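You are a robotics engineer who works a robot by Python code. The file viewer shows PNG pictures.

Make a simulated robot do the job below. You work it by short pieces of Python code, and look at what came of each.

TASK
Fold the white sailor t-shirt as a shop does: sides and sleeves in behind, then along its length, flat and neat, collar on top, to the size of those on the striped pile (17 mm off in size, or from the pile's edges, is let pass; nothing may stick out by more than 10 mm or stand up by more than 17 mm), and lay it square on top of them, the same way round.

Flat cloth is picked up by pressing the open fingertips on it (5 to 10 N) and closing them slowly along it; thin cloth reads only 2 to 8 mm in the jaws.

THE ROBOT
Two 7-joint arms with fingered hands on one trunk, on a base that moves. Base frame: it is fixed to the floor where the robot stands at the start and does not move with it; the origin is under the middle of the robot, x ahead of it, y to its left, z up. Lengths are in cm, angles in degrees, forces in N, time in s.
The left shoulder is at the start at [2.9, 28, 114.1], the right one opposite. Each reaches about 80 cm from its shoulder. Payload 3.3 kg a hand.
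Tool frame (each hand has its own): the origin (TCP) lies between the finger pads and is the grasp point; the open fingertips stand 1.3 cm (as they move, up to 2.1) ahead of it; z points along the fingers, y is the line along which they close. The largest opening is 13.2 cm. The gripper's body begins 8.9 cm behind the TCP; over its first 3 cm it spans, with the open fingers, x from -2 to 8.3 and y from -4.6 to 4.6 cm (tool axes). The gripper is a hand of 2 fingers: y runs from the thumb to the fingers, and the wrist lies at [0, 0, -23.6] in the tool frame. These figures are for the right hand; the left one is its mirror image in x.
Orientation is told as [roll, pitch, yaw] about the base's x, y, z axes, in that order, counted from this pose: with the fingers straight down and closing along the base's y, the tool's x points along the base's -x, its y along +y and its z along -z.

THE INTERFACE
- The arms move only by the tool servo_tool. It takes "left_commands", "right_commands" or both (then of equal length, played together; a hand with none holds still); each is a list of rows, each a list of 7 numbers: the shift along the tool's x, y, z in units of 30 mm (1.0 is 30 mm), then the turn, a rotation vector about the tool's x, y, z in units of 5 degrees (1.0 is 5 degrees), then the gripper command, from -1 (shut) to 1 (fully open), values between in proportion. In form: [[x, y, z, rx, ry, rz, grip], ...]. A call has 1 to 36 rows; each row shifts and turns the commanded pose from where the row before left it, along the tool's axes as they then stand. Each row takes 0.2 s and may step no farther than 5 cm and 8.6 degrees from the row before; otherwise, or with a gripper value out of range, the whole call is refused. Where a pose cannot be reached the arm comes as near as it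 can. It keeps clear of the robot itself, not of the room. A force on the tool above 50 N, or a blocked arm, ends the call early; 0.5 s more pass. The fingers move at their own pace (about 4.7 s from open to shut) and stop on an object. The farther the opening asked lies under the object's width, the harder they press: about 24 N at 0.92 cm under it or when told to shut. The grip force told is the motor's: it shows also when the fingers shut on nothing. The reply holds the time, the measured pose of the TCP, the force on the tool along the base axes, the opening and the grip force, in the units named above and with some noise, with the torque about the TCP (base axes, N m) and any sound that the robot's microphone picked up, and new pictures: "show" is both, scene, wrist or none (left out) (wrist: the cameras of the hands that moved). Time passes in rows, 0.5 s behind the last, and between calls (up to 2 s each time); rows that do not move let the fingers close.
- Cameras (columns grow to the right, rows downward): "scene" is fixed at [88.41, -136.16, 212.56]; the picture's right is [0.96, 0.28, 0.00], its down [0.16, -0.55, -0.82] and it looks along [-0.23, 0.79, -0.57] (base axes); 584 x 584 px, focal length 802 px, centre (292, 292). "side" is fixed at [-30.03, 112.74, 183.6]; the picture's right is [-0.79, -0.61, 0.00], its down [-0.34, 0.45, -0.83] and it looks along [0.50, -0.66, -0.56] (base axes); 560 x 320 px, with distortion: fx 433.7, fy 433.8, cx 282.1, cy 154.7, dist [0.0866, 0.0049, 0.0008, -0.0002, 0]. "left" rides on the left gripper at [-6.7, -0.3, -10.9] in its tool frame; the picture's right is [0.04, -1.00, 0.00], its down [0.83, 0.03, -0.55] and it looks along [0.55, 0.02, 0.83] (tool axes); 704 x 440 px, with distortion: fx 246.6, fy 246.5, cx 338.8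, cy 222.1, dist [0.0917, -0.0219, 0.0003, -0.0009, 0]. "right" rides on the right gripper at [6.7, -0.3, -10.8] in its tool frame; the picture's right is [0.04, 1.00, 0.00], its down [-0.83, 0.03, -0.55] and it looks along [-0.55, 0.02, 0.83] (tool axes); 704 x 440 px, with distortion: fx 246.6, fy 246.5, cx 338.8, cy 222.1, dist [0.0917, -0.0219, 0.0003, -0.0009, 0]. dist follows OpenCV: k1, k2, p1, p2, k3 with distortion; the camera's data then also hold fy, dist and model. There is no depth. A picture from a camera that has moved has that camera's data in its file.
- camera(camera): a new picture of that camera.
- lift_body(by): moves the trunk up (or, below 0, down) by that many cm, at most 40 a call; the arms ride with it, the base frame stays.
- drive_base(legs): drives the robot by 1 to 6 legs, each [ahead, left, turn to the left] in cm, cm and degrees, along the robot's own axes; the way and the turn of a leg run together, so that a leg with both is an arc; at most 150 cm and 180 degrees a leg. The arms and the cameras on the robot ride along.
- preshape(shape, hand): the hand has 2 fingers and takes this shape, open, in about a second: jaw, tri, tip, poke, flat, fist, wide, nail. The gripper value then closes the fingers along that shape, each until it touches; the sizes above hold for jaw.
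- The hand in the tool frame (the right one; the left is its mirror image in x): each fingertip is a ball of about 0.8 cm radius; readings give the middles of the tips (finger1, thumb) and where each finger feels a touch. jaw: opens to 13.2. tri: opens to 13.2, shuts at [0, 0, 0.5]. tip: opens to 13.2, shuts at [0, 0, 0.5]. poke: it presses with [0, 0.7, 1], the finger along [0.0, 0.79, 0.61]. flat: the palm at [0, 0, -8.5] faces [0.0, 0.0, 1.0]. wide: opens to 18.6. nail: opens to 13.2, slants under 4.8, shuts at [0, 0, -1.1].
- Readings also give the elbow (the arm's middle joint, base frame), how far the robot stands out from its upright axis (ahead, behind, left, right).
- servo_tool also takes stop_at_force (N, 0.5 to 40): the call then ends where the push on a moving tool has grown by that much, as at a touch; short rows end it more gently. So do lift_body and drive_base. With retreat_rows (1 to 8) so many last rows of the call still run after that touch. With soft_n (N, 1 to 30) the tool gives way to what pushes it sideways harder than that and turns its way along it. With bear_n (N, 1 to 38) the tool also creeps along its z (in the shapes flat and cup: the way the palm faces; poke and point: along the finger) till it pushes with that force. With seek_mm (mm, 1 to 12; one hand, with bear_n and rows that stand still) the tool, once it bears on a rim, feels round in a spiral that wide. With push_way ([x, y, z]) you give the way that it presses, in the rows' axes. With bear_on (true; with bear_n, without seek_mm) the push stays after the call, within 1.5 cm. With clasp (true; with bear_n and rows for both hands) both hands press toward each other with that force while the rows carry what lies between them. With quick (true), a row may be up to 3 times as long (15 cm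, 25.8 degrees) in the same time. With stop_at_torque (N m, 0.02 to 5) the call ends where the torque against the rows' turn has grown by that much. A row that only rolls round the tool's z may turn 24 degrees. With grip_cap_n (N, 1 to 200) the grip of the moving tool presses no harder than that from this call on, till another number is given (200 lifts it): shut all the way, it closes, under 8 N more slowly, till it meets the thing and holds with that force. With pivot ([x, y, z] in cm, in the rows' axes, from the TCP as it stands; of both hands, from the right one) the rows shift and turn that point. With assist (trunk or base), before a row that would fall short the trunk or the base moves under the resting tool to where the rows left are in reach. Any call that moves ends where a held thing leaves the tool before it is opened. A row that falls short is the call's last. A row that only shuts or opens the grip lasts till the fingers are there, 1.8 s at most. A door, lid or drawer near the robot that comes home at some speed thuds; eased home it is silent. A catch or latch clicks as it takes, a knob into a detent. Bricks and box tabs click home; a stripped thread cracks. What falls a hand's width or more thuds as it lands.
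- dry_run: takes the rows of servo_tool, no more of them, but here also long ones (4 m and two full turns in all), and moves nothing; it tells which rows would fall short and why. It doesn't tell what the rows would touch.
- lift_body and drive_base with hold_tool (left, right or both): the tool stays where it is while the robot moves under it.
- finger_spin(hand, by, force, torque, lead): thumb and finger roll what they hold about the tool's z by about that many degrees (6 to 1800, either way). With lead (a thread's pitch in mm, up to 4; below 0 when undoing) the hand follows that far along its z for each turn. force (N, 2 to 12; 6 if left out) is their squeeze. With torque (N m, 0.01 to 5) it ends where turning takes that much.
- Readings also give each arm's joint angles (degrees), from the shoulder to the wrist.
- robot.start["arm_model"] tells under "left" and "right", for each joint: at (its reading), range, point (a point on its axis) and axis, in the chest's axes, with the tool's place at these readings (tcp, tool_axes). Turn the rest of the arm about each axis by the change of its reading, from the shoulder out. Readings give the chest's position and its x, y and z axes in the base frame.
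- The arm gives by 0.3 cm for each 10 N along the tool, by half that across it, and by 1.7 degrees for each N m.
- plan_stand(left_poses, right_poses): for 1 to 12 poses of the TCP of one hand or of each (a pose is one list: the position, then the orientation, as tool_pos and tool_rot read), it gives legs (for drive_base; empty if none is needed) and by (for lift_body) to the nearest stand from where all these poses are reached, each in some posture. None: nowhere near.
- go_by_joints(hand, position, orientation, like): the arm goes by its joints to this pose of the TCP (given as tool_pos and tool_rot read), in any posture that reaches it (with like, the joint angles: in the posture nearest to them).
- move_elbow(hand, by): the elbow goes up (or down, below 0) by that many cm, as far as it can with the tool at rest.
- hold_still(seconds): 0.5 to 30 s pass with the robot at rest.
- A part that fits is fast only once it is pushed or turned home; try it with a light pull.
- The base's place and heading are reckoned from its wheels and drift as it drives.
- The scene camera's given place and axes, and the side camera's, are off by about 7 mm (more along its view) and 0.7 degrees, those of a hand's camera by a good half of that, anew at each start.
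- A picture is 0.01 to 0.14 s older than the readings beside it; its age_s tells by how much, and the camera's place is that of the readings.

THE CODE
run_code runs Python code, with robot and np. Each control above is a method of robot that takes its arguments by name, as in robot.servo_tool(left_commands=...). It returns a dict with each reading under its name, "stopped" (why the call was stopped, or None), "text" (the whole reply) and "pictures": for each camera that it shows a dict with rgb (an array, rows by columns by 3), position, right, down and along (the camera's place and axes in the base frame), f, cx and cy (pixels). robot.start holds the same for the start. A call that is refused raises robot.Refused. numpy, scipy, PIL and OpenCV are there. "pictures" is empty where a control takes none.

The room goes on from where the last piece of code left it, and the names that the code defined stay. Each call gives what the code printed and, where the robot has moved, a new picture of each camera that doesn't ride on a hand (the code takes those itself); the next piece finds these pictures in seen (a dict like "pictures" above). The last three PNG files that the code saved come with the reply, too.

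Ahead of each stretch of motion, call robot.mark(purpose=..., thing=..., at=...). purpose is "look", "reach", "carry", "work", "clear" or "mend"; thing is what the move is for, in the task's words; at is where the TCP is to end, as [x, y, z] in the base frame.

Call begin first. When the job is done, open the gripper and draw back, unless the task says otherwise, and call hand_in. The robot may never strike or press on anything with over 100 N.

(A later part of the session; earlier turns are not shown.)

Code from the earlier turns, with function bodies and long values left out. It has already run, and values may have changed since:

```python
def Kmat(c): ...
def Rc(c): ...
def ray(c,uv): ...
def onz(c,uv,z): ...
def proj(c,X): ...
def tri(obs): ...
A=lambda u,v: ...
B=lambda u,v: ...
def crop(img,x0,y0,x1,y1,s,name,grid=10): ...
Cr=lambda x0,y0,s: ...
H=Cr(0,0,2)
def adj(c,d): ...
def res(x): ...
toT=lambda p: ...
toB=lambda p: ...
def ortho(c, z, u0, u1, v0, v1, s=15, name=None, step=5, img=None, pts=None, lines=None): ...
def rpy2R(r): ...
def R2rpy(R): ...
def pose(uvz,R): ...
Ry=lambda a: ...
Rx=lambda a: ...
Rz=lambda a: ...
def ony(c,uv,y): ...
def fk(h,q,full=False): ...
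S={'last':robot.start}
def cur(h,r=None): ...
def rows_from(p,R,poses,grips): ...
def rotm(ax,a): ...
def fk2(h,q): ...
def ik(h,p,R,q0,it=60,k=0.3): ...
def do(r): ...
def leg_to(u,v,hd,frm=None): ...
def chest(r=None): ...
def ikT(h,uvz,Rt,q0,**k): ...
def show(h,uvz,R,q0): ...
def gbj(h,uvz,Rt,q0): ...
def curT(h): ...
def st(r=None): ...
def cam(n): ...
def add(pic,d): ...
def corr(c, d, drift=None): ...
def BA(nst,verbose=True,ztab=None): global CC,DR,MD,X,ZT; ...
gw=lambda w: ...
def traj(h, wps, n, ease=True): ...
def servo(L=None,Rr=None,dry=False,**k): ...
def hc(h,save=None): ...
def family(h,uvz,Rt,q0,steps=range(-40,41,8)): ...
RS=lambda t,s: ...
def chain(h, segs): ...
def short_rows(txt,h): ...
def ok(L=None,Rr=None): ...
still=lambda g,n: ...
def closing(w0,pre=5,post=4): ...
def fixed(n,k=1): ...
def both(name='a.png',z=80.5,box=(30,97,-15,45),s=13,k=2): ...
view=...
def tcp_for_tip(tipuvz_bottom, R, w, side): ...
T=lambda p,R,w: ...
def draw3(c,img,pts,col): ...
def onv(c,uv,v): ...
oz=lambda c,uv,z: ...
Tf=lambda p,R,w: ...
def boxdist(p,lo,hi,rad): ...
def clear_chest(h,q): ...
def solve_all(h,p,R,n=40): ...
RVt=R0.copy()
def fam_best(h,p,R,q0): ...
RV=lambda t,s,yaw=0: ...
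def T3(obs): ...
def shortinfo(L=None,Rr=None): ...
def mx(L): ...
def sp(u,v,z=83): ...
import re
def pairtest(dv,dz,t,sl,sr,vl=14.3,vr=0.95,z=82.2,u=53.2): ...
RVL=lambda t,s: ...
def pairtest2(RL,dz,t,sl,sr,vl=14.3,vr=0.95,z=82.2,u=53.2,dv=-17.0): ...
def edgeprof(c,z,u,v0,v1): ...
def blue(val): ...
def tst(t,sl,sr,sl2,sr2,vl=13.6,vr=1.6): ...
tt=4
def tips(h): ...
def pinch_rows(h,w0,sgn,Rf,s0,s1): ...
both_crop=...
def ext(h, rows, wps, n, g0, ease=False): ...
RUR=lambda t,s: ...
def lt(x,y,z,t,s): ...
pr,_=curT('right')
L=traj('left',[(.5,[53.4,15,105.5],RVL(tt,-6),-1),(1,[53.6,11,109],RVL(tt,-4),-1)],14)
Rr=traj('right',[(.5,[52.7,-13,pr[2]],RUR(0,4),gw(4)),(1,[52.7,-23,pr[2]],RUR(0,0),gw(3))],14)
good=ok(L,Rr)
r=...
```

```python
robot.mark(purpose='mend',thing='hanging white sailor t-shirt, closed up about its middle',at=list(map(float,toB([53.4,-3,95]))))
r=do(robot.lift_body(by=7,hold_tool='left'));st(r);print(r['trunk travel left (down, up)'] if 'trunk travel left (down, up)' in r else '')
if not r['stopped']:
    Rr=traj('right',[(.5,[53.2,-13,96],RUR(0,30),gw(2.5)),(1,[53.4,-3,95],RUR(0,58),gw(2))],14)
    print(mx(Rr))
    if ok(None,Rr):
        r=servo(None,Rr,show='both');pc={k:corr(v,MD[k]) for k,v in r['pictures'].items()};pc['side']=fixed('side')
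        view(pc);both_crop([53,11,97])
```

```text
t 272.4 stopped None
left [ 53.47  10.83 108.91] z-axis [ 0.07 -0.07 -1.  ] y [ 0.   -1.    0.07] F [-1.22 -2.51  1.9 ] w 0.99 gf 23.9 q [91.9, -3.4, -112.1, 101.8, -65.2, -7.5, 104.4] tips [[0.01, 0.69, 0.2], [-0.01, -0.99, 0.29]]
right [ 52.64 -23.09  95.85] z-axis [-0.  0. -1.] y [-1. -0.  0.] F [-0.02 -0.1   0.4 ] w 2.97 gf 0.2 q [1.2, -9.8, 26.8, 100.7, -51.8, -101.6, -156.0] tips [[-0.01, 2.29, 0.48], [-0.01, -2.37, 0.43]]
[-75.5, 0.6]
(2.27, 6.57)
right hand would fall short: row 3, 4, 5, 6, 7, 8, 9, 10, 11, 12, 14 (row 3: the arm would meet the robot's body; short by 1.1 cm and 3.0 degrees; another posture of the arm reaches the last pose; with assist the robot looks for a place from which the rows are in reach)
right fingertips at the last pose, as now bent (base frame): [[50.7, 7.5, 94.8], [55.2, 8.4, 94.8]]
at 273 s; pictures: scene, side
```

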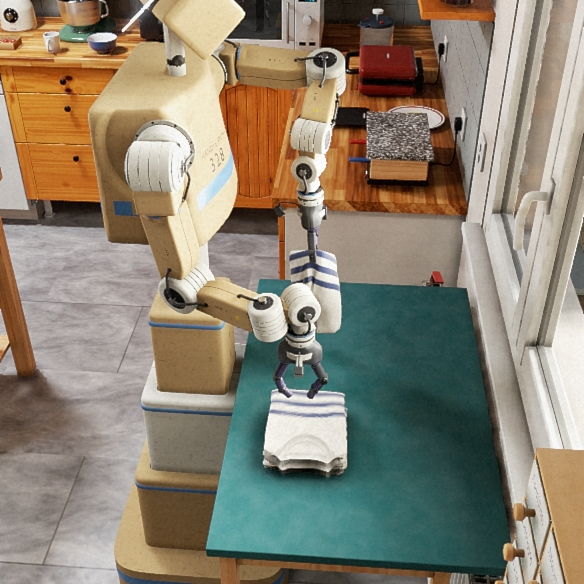

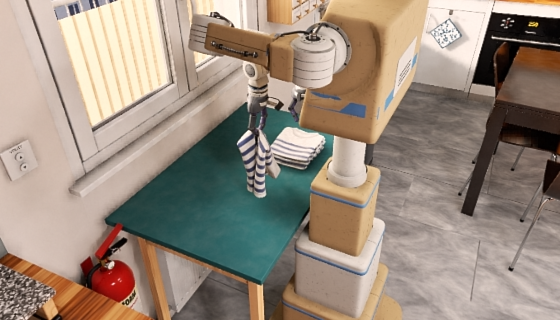

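```python
Rr=traj('right',[(.5,[53.2,-15,96],Rx(22)@Rz(35)@RVt,gw(2.5)),(1,[53.4,-4,95],RV(0,55),gw(1.5))],18,ease=False)
print(mx(Rr))
if mx(Rr)[1]<8.5 and ok(None,Rr):
    r=servo(None,Rr,show='both');pc={k:corr(v,MD[k]) for k,v in r['pictures'].items()};pc['side']=fixed('side')
    view(pc);both_crop([53,11,97])
```

```text
(1.38, 7.7)
right hand would fall short: row 8, 9, 10, 11, 12, 13, 14, 15, 16, 17, 18 (row 8: the arm would meet the robot's body; short by 1.0 cm and 6.0 degrees; another posture of the arm reaches the last pose; with assist the robot looks for a place from which the rows are in reach)
right fingertips at the last pose, as now bent (base frame): [[52.9, 8.2, 96.6], [53.4, 5.6, 92.9]]
at 273 s; pictures: scene, side
```

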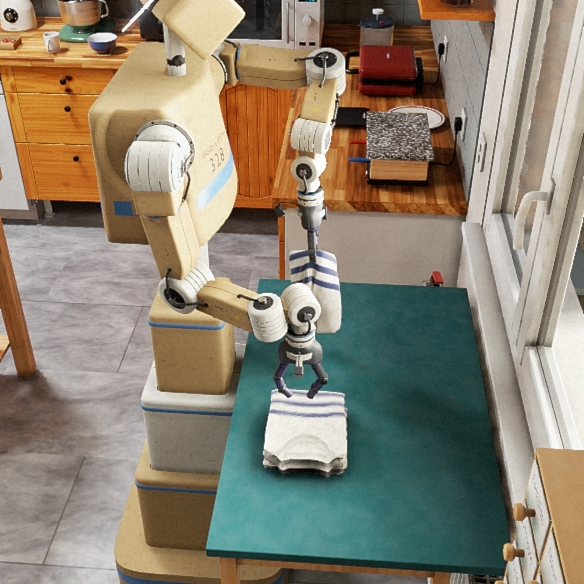

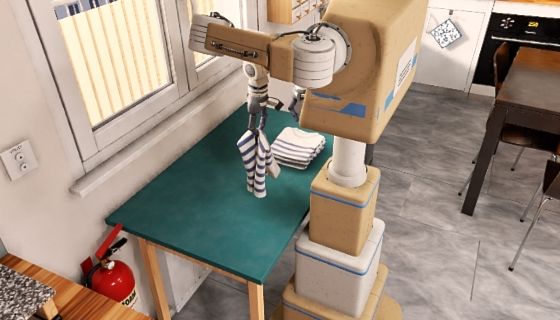

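```python
print(S['last']['right_elbow'],S['last']['right_joint angles'])
cands={}
cands['a']=traj('right',[(.45,[52.7,-23,96],Rx(5)@Rz(5)@RVt,gw(2.5)),(.75,[53.2,-15,96],RV(0,32),gw(2)),(1,[53.4,-4,95],RV(0,55),gw(1.5))],28,ease=False)
cands['b']=traj('right',[(.45,[52.7,-22,96],Rx(25)@Rz(20)@RVt,gw(2.5)),(.75,[53.2,-14,96],RV(0,48),gw(2)),(1,[53.4,-4,95],RV(0,55),gw(1.5))],24,ease=False)
cands['c']=traj('right',[(.45,[53,-22,96],Rx(0)@Rz(0)@RVt,gw(2.5)),(.75,[53.2,-12,96],RV(0,12),gw(2)),(1,[53.4,-4,95],RV(0,40),gw(1.5))],30,ease=False)
for k,v in cands.items():print(k,mx(v),shortinfo(None,v)[:260])
```

```text
[30.9, -11.0, 118.5] [1.2, -9.8, 26.8, 100.7, -51.8, -101.6, -156.0]
a (1.84, 10.5) right hand would fall short: row 23, 24, 25, 26, 27, 28 (row 23: the arm would meet the robot's body; short by 1.2 cm and 3.0 degrees; another posture of the arm reaches the last pose; with assist the robot looks for a place from 
b (1.9, 8.99) right hand would fall short: row 17, 18, 19, 20, 21, 22, 23, 24 (row 17: the arm would meet the robot's body; short by 1.4 cm and 4.0 degrees; another posture of the arm reaches the last pose; with assist the robot looks for a pla
c (1.43, 10.6) right hand would fall short: row 26, 27, 28, 29, 30 (row 26: the arm would meet the robot's body; short by 1.1 cm and 4.0 degrees; another posture of the arm reaches the last pose; with assist the robot looks for a place from whic
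at 273 s; pictures: scene, side
```

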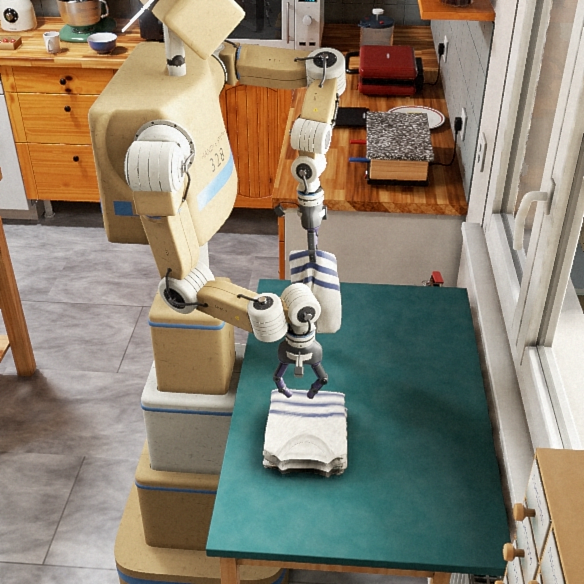

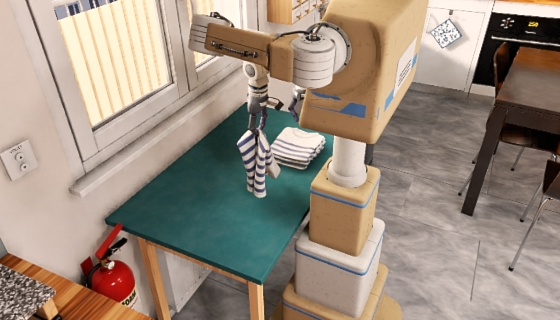

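```python
for q0 in([5,20,-20,80,60,-60,-20],[0,15,-30,85,30,-70,-50],[10,30,-50,80,20,-40,-30]):
    for p in([53.4,-5,95],[53.4,11,94]):
        q=show('right',p,RV(0,55),q0)
```

```text
right [53.4, -5, 95] [ 23  32 -50  65 -56  13  -1] 0.0 28.2 elbow [ 37.11 -34.26 124.18] wrist [ 53.41 -24.36 108.55]
right [53.4, 11, 94] [ 23   8 -46  55 -51  -3  -5] 0.0 31.0 elbow [ 38.23 -22.87 121.2 ] wrist [ 53.41  -8.36 107.55]
right [53.4, -5, 95] [  28  -22   90   60  -68 -107  -89] 0.0 1.4 elbow [ 38.42 -12.74 122.53] wrist [ 53.41 -24.37 108.55]
right [53.4, 11, 94] [ 15  -4  -9  48 -64 -28 -30] 0.0 18.7 elbow [ 35.52 -18.25 120.07] wrist [ 53.41  -8.36 107.55]
right [53.4, -5, 95] [ 25  33 -55  67 -52  16   3] 0.0 32.3 elbow [ 37.52 -34.83 124.74] wrist [ 53.41 -24.36 108.55]
right [53.4, 11, 94] [ 24   9 -51  56 -48  -1  -1] 0.0 32.4 elbow [ 38.72 -23.44 121.5 ] wrist [ 53.41  -8.36 107.55]
at 273 s; pictures: none, as the robot has not moved
```

```python
qa=np.array(S['last']['right_joint angles']);cp,cR_=chest()
for seed in([25,33,-55,67,-52,16,3],[15,22,-25,62,-70,-10,-20]):
  for tgt,s_ in(([53.4,-5,95],55),([53.4,-5,96],40)):
    qb=show('right',tgt,RV(0,s_),seed)
    print([tuple(np.round(toT(cp+cR_@fk2('right',qa+(qb-qa)*f)[0]),0)) for f in np.linspace(0,1,7)])
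```

```text
right [53.4, -5, 95] [ 27  35 -61  68 -47  18   6] 0.0 36.8 elbow [ 38.   -35.37 125.36] wrist [ 53.41 -24.36 108.55]
[(np.float64(53.0), np.float64(-23.0), np.float64(96.0)), (np.float64(63.0), np.float64(-17.0), np.float64(98.0)), (np.float64(68.0), np.float64(-10.0), np.float64(100.0)), (np.float64(68.0), np.float64(-4.0), np.float64(100.0)), (np.float64(64.0), np.float64(-0.0), np.float64(99.0)), (np.float64(59.0), np.float64(-1.0), np.float64(97.0)), (np.float64(53.0), np.float64(-5.0), np.float64(95.0))]
right [53.4, -5, 96] [ 31  37 -63  85 -50  -5  21] 0.0 33.9 elbow [ 38.84 -36.39 126.59] wrist [ 53.41 -20.19 114.11]
[(np.float64(53.0), np.float64(-23.0), np.float64(96.0)), (np.float64(63.0), np.float64(-19.0), np.float64(99.0)), (np.float64(68.0), np.float64(-12.0), np.float64(102.0)), (np.float64(69.0), np.float64(-6.0), np.float64(104.0)), (np.float64(66.0), np.float64(-2.0), np.float64(102.0)), (np.float64(60.0), np.float64(-2.0), np.float64(99.0)), (np.float64(53.0), np.float64(-5.0), np.float64(96.0))]
right [53.4, -5, 95] [ 24  32 -52  66 -54  14   1] 0.0 29.8 elbow [ 37.27 -34.5  124.4 ] wrist [ 53.41 -24.36 108.55]
[(np.float64(53.0), np.float64(-23.0), np.float64(96.0)), (np.float64(62.0), np.float64(-18.0), np.float64(97.0)), (np.float64(66.0), np.float64(-11.0), np.float64(99.0)), (np.float64(66.0), np.float64(-5.0), np.float64(99.0)), (np.float64(63.0), np.float64(-2.0), np.float64(98.0)), (np.float64(59.0), np.float64(-2.0), np.float64(96.0)), (np.float64(53.0), np.float64(-5.0), np.float64(95.0))]
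right [53.4, -5, 96] [ 26  35 -54  84 -55  -8  17] 0.0 28.8 elbow [ 37.8  -35.64 125.42] wrist [ 53.41 -20.19 114.11]
[(np.float64(53.0), np.float64(-23.0), np.float64(96.0)), (np.float64(62.0), np.float64(-19.0), np.float64(99.0)), (np.float64(67.0), np.float64(-13.0), np.float64(101.0)), (np.float64(68.0), np.float64(-8.0), np.float64(102.0)), (np.float64(65.0), np.float64(-4.0), np.float64(101.0)), (np.float64(60.0), np.float64(-3.0), np.float64(99.0)), (np.float64(53.0), np.float64(-5.0), np.float64(96.0))]
at 273 s; pictures: none, as the robot has not moved
```

```python
r=do(robot.move_elbow(hand='right',by=6));st(r);print(toT(r['right_elbow']))
Rr=traj('right',[(.5,[53.2,-15,96],Rx(24)@Rz(42)@RVt,gw(2.5)),(1,[53.4,-4,95],RV(0,52),gw(1.5))],16,ease=False)
print(mx(Rr))
if mx(Rr)[1]<8.5 and ok(None,Rr):
    r=servo(None,Rr,show='both');pc={k:corr(v,MD[k]) for k,v in r['pictures'].items()};pc['side']=fixed('side')
    view(pc);both_crop([53,11,97])
```

```text
t 273.4 stopped None
left [ 53.49  10.84 108.93] z-axis [ 0.07 -0.07 -1.  ] y [ 0.   -1.    0.07] F [-1.02 -2.55  1.9 ] w 0.99 gf 24.0 q [92.0, -3.4, -112.0, 101.9, -65.3, -7.4, 104.5] tips [[0.01, 0.69, 0.2], [-0.01, -0.99, 0.29]]
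right [ 52.66 -23.11  95.87] z-axis [-0.  0. -1.] y [-1. -0.  0.] F [ 0.1  -0.02  0.3 ] w 2.97 gf 0.0 q [5.7, -13.0, 35.6, 97.9, -70.8, -104.5, -145.3] tips [[-0.01, 2.29, 0.48], [-0.01, -2.37, 0.43]]
[ 30.22 -15.64 119.  ]
(1.55, 7.23)
right hand would fall short: row 4, 5, 6, 7, 8, 9, 11, 12, 13, 16 (row 4: the arm would meet the robot's body; short by 1.0 cm and 7.0 degrees; another posture of the arm reaches the last pose; with assist the robot looks for a place from which the rows are in reach)
right fingertips at the last pose, as now bent (base frame): [[52.8, 8.3, 96.5], [53.3, 5.5, 92.9]]
at 273 s; pictures: scene, side
```

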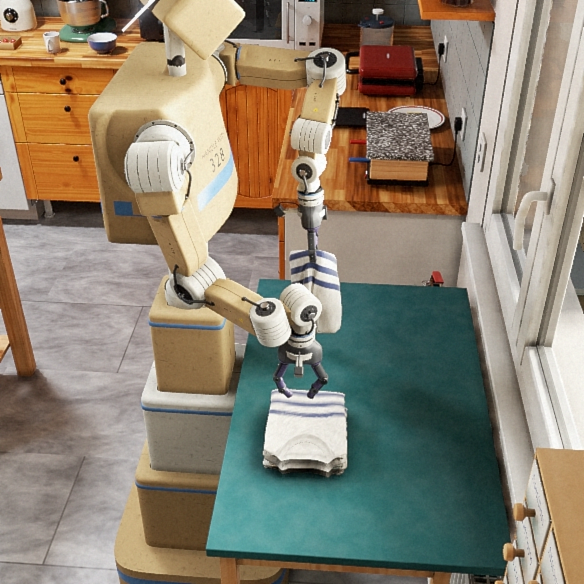

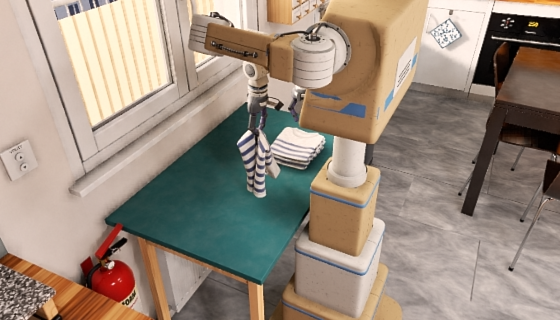

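```python
qa=np.array(S['last']['right_joint angles']);cp,cR_=chest();best=[]
for seed in([10,14,-28,92,-20,-60,-45],[15,22,-38,88,-35,-35,-20],[20,28,-45,88,-30,-40,-10]):
  for tgt,s_ in(([53.4,-8,96],20),([53.4,-7,96],30)):
    qb=show('right',tgt,RV(0,s_),seed)
    P=np.array([toT(cp+cR_@fk2('right',qa+(qb-qa)*f)[0]) for f in np.linspace(0,1,11)])
    print('   range',P.min(0).round(1),P.max(0).round(1))
```

```text
right [53.4, -8, 96] [ -2 -22  15  99 -14 -97 -92] 0.0 1.0 elbow [ 27.15 -10.62 119.93] wrist [ 53.41 -16.09 118.21]
   range [ 52.5 -23.2  95.7] [53.4 -8.  96. ]
right [53.4, -7, 96] [   5  -23   36   96  -22 -100 -102] 8.9 0.0 elbow [ 30.06 -11.   120.16] wrist [ 53.35 -23.58 117.06]
   range [ 52.5 -23.2  95.1] [ 53.5 -14.8  96. ]
right [53.4, -8, 96] [ 44  35 -77  94 -59 -23  41] 0.0 25.5 elbow [ 43.41 -35.31 129.48] wrist [ 53.41 -16.08 118.21]
   range [ 52.5 -23.2  96. ] [ 70.9  -0.8 108.5]
right [53.4, -7, 96] [ 34  37 -64  90 -56 -16  28] 0.0 27.6 elbow [ 39.92 -36.34 127.25] wrist [ 53.41 -18.82 116.47]
   range [ 52.5 -23.2  96. ] [ 69.4  -3.3 105.4]
right [53.4, -8, 96] [ 45  35 -78  94 -58 -23  41] 0.0 25.7 elbow [ 43.46 -35.33 129.55] wrist [ 53.41 -16.08 118.21]
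   range [ 52.5 -23.2  96. ] [ 71.   -0.7 108.5]
right [53.4, -7, 96] [ 34  37 -65  91 -56 -16  28] 0.0 28.1 elbow [ 40.04 -36.41 127.4 ] wrist [ 53.41 -18.82 116.47]
   range [ 52.5 -23.2  96. ] [ 69.6  -3.2 105.5]
at 273 s; pictures: none, as the robot has not moved
```

```python
for seed in([10,14,-28,92,-20,-70,-45],[15,20,-38,90,-25,-60,-30]):
  for tgt,s_ in(([53.4,-10,96],15),([53.4,-8,96],25),([53.4,-6,96],35)):
    qb,e,m,P_=ikT('right',tgt,RV(0,s_),seed,k=0)
    P=np.array([toT(cp+cR_@fk2('right',qa+(qb-qa)*f)[0]) for f in np.linspace(0,1,11)])
    print(tgt,s_,qb.round(),round(e,2),'elbow',toT(cp+cR_@P_[3]).round(),'range',P.min(0).round(1),P.max(0).round(1))
```

```text
[53.4, -10, 96] 15 [  3. -22.  26.  96. -54. -99. -61.] 0.0 elbow [ 29. -11. 120.] range [ 52.5 -23.2  95.6] [ 53.4 -10.   96. ]
[53.4, -8, 96] 25 [  10.  -23.   47.   93.  -61. -102.  -71.] 8.36 elbow [ 32. -11. 120.] range [ 52.5 -23.2  95.3] [ 53.5 -15.3  96. ]
[53.4, -6, 96] 35 [  27.  -23.   81.   84.  -84. -111.  -69.] 12.49 elbow [ 38. -12. 123.] range [ 52.5 -23.7  95.2] [ 53.7 -17.1  96. ]
[53.4, -10, 96] 15 [  10.  -23.   38.   91.  -80. -103.  -45.] 1.41 elbow [ 32. -11. 121.] range [ 52.5 -23.2  95.5] [ 53.4 -11.2  96. ]
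[53.4, -8, 96] 25 [ 16.  20. -23.  86. -84. -42.  16.] 0.0 elbow [ 36. -30. 121.] range [ 52.5 -23.2  96. ] [63.  -8.  99.3]
[53.4, -6, 96] 35 [ 12.  16. -11.  80. -84. -38.   2.] 0.0 elbow [ 34. -28. 120.] range [ 52.5 -23.2  96. ] [61.3 -6.  97.4]
at 273 s; pictures: none, as the robot has not moved
```

```python
print([ (z,np.round(oz(pc['left'],H(530,235),z),1)) for z in (88,91,94)])
r=gbj('right',[53.4,-6,95],RV(0,55),[22,30,-48,65,-56,12,-1]);st(r)
pc={'scene':fixed('scene'),'side':fixed('side'),'left':hc('left'),'right':hc('right')}
view(pc);both_crop([53,11,97])
```

```text
[(88, array([54.7,  0.4, 88. ])), (91, array([53.8,  1.5, 91. ])), (94, array([53. ,  2.6, 94. ]))]
t 276.3 stopped None
left [ 53.48  10.83 108.95] z-axis [ 0.07 -0.07 -1.  ] y [ 0.   -1.    0.07] F [-0.96 -2.77  2.1 ] w 0.99 gf 23.9 q [91.9, -3.3, -112.1, 102.1, -65.2, -7.5, 104.5] tips [[0.01, 0.69, 0.2], [-0.01, -0.99, 0.29]]
right [53.47 -6.07 94.91] z-axis [-0.    0.82 -0.57] y [0.   0.57 0.82] F [-0.1  -0.49  0.3 ] w 2.94 gf 0.1 q [26.1, 35.4, -58.2, 67.3, -49.6, 18.4, 3.8] tips [[-0.01, 2.29, 0.48], [-0.01, -2.37, 0.43]]
at 276 s; pictures: scene, side, b.png, c.png, a.png
```

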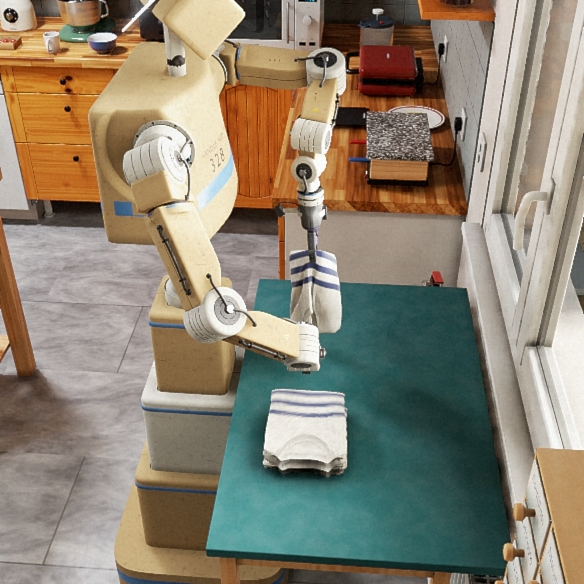

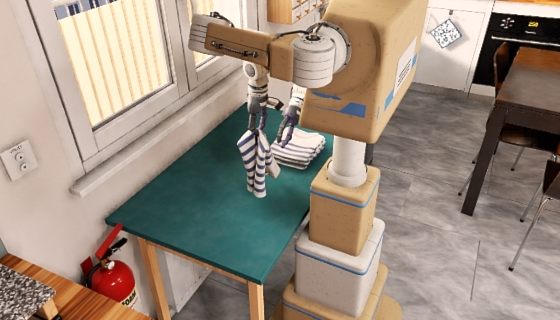

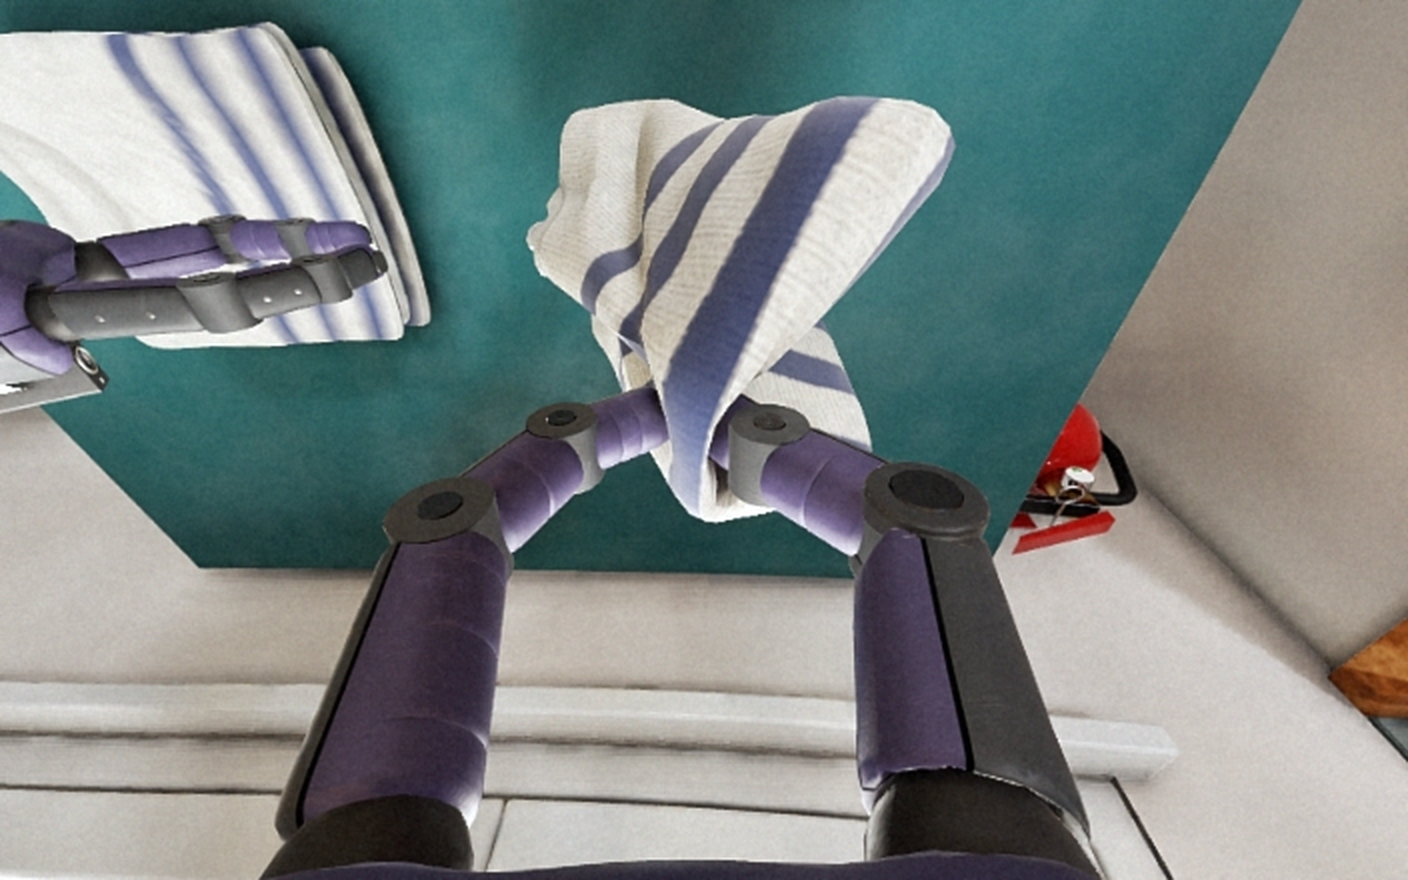

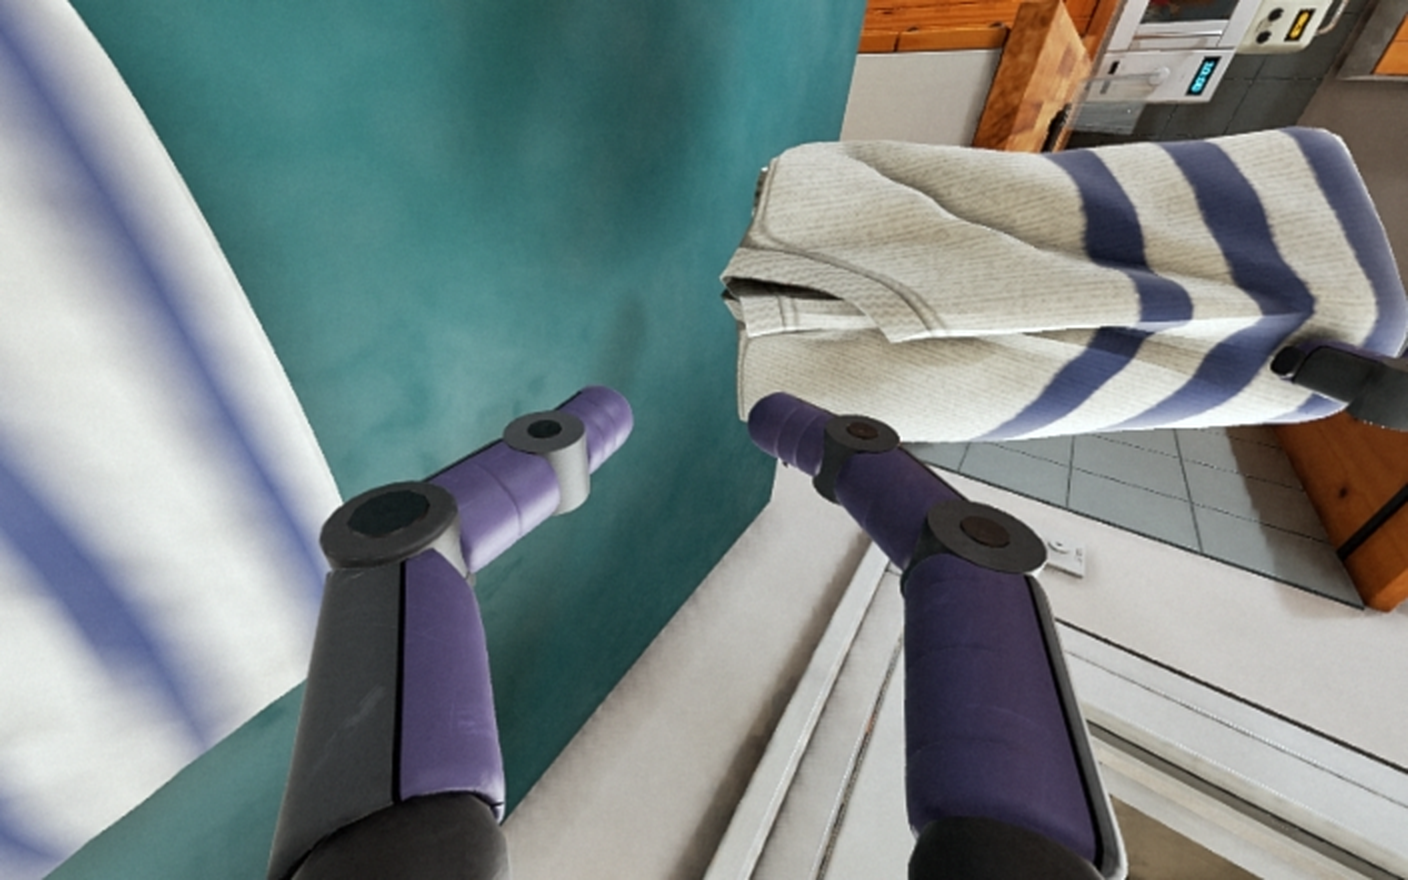

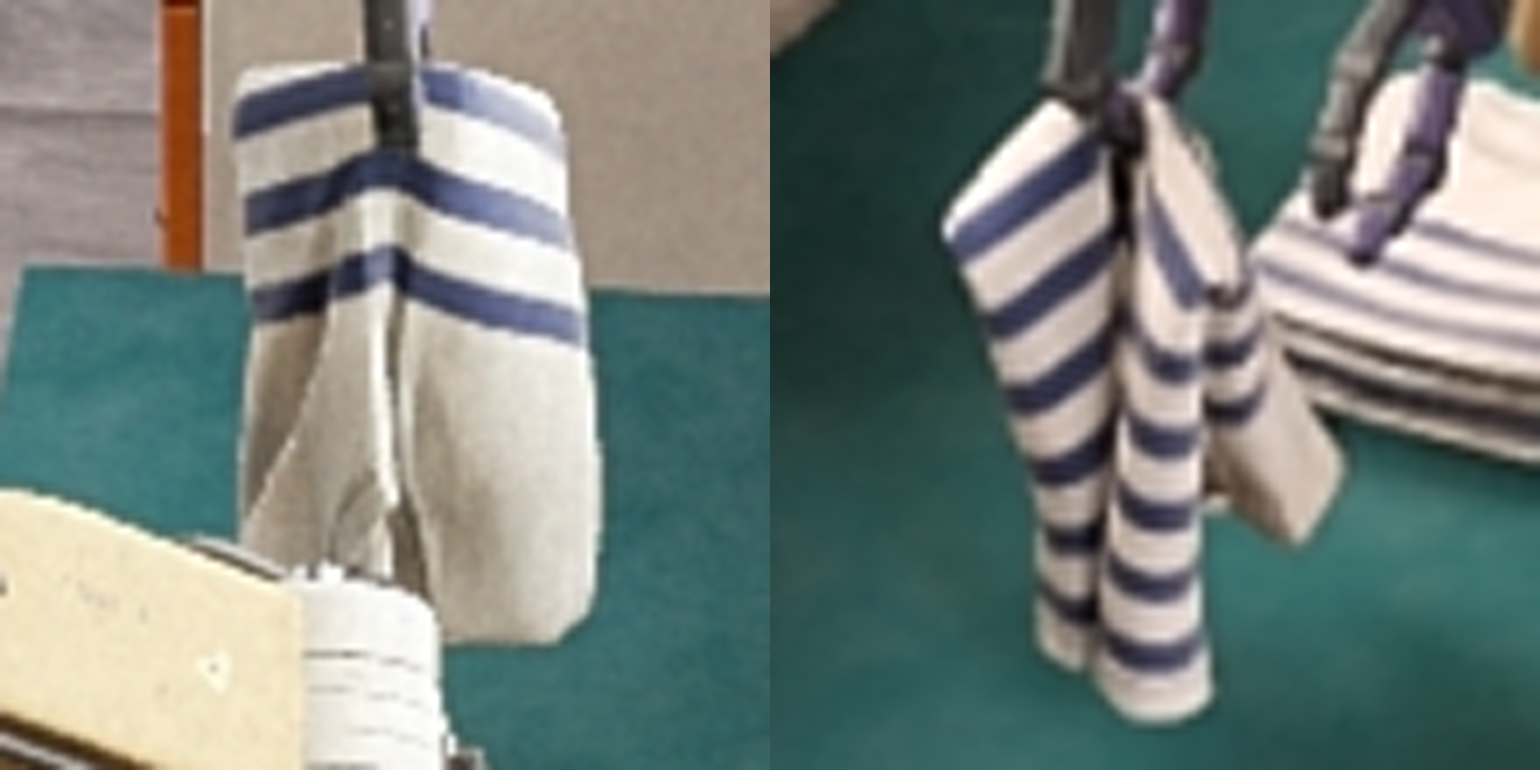

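```python
R=RUR(0,58)
Rr=traj('right',[(.55,[53.6,0,96.8],R,gw(2)),(1,[53.6,9.5,96.8],R,gw(2))],26,ease=False)
print(mx(Rr))
if mx(Rr)[1]>8.5:
    Rr=traj('right',[(1,[53.6,0,96.8],R,gw(2))],12,ease=False);Rr=ext('right',Rr,[(1,[53.6,9.5,96.8],R,gw(2))],10,gw(2));print(mx(Rr))
if ok(None,Rr):
    robot.mark(purpose='mend',thing='hanging white sailor t-shirt, closed up about its middle',at=list(map(float,toB([53.6,9.5,96.8]))))
    r=servo(None,Rr,show='both');pc={k:corr(v,MD[k]) for k,v in r['pictures'].items()};pc['side']=fixed('side');pc['left']=hc('left')
    view(pc);both_crop([53,11,97])
```

```text
(0.98, 9.7)
(0.95, 7.5)
t 281.1 stopped None
left [ 53.48  10.86 108.96] z-axis [ 0.07 -0.07 -1.  ] y [ 0.   -1.    0.07] F [-1.06 -2.75  2.1 ] w 0.99 gf 23.5 q [91.9, -3.4, -112.0, 102.0, -65.3, -7.5, 104.6] tips [[0.01, 0.69, 0.2], [-0.01, -0.99, 0.29]]
right [53.51  9.6  96.78] z-axis [-0.    0.85 -0.53] y [-1.  0.  0.] F [ 0.06 -0.22  0.3 ] w 2.13 gf 0.1 q [34.8, 21.4, -79.7, 71.2, -28.5, 11.3, -66.7] tips [[-0.04, 1.81, 0.5], [-0.04, -1.99, 0.42]]
at 282 s; pictures: scene, side, b.png, c.png, a.png
```

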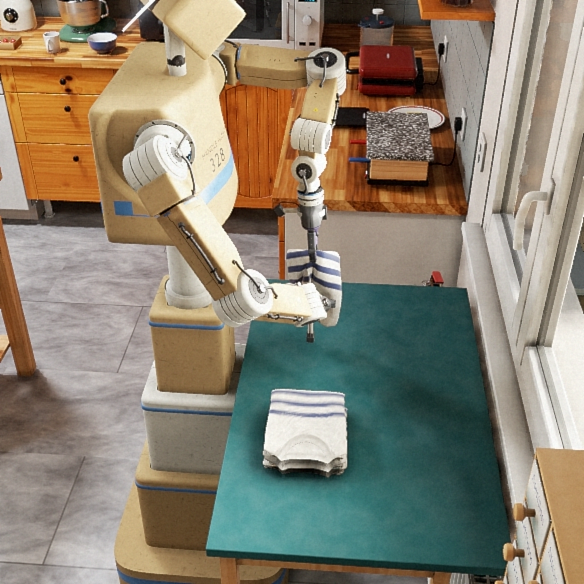

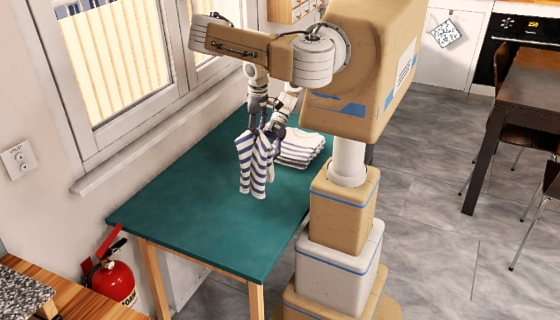

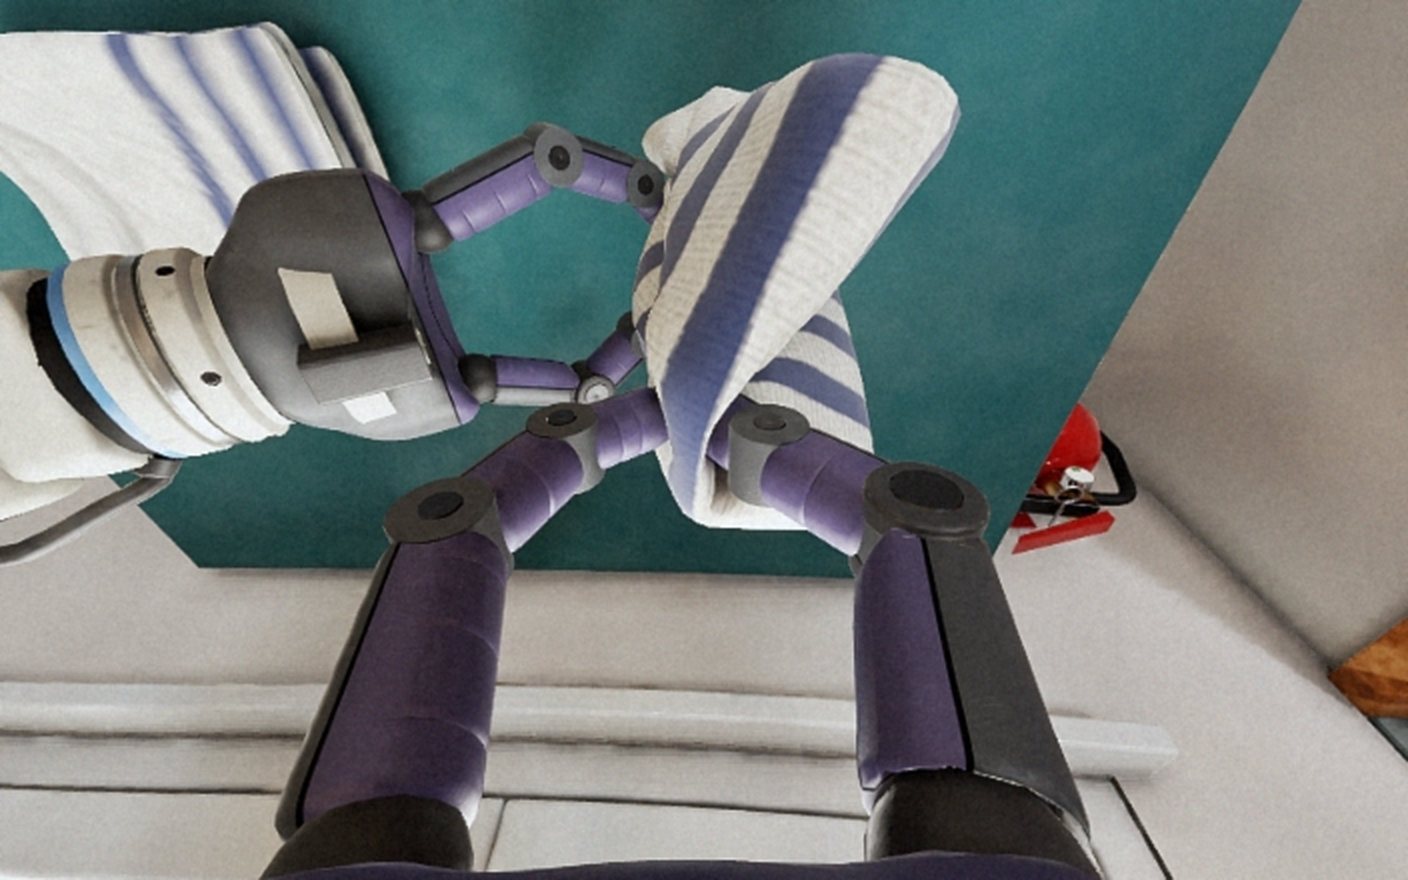

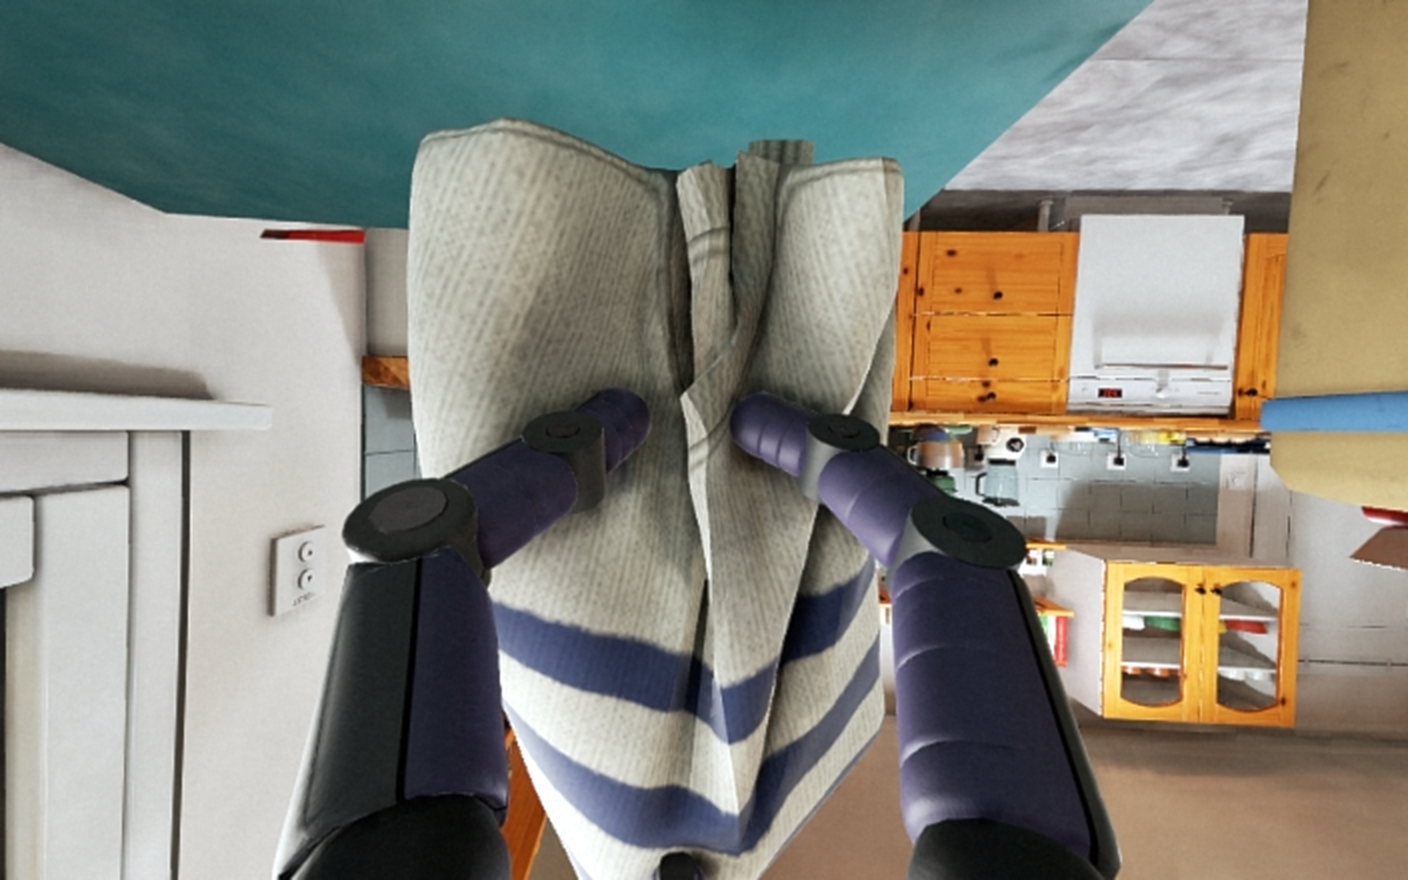

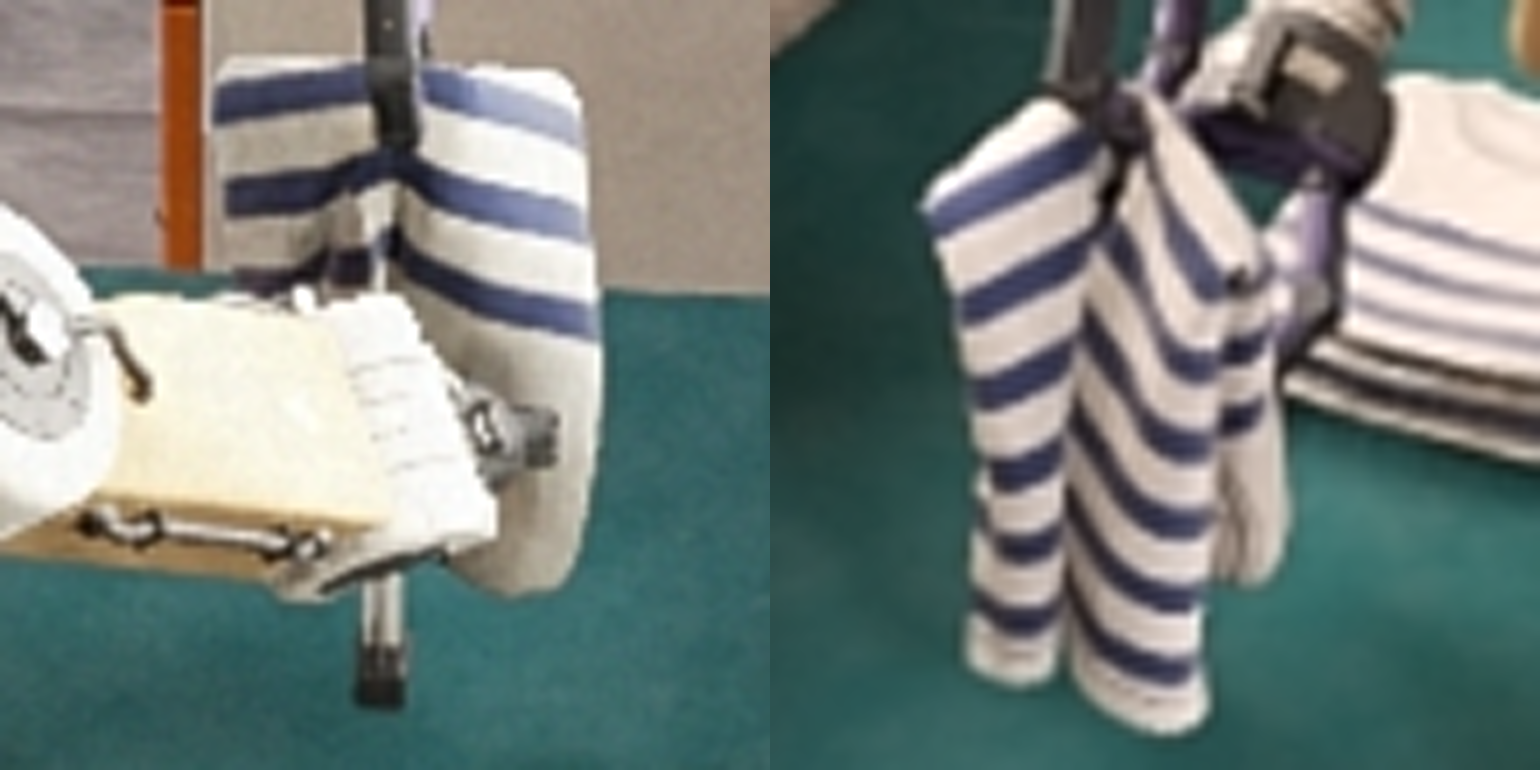

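```python
R=RUR(0,68)
Rr=traj('right',[(.55,[53.5,11.0,95.6],R,gw(2.3)),(1,[53.5,11.8,95.5],R,gw(7))],18,ease=False)
L=traj('left',[(.7,[53.5,7.0,109],RVL(tt,-4),-1),(1,[53.5,6.5,109],RVL(tt,-4),-1)],18,ease=False)
for x in L:x[6]=-1
if ok(L,Rr):
    r=servo(L,Rr,show='both');pc={k:corr(v,MD[k]) for k,v in r['pictures'].items()};pc['side']=fixed('side')
    view(pc);both_crop([53,11,97])
```

```text
t 287.0 stopped None
left [ 53.52   6.65 109.03] z-axis [ 0.07 -0.07 -1.  ] y [ 0.   -1.    0.07] F [-0.98 -2.35  1.7 ] w 0.99 gf 24.4 q [91.0, -10.6, -110.7, 93.2, -66.0, -5.1, 103.7] tips [[0.01, 0.69, 0.2], [-0.01, -0.99, 0.29]]
right [53.59 11.71 95.42] z-axis [-0.    0.92 -0.38] y [-1. -0.  0.] F [-0.22 -0.57  0.2 ] w 6.87 gf 0.2 q [33.0, 13.2, -81.3, 52.1, -24.2, 29.6, -72.6] tips [[-0.04, 4.2, 0.47], [0.08, -4.29, 0.38]]
at 287 s; pictures: scene, side, b.png, c.png, a.png
```

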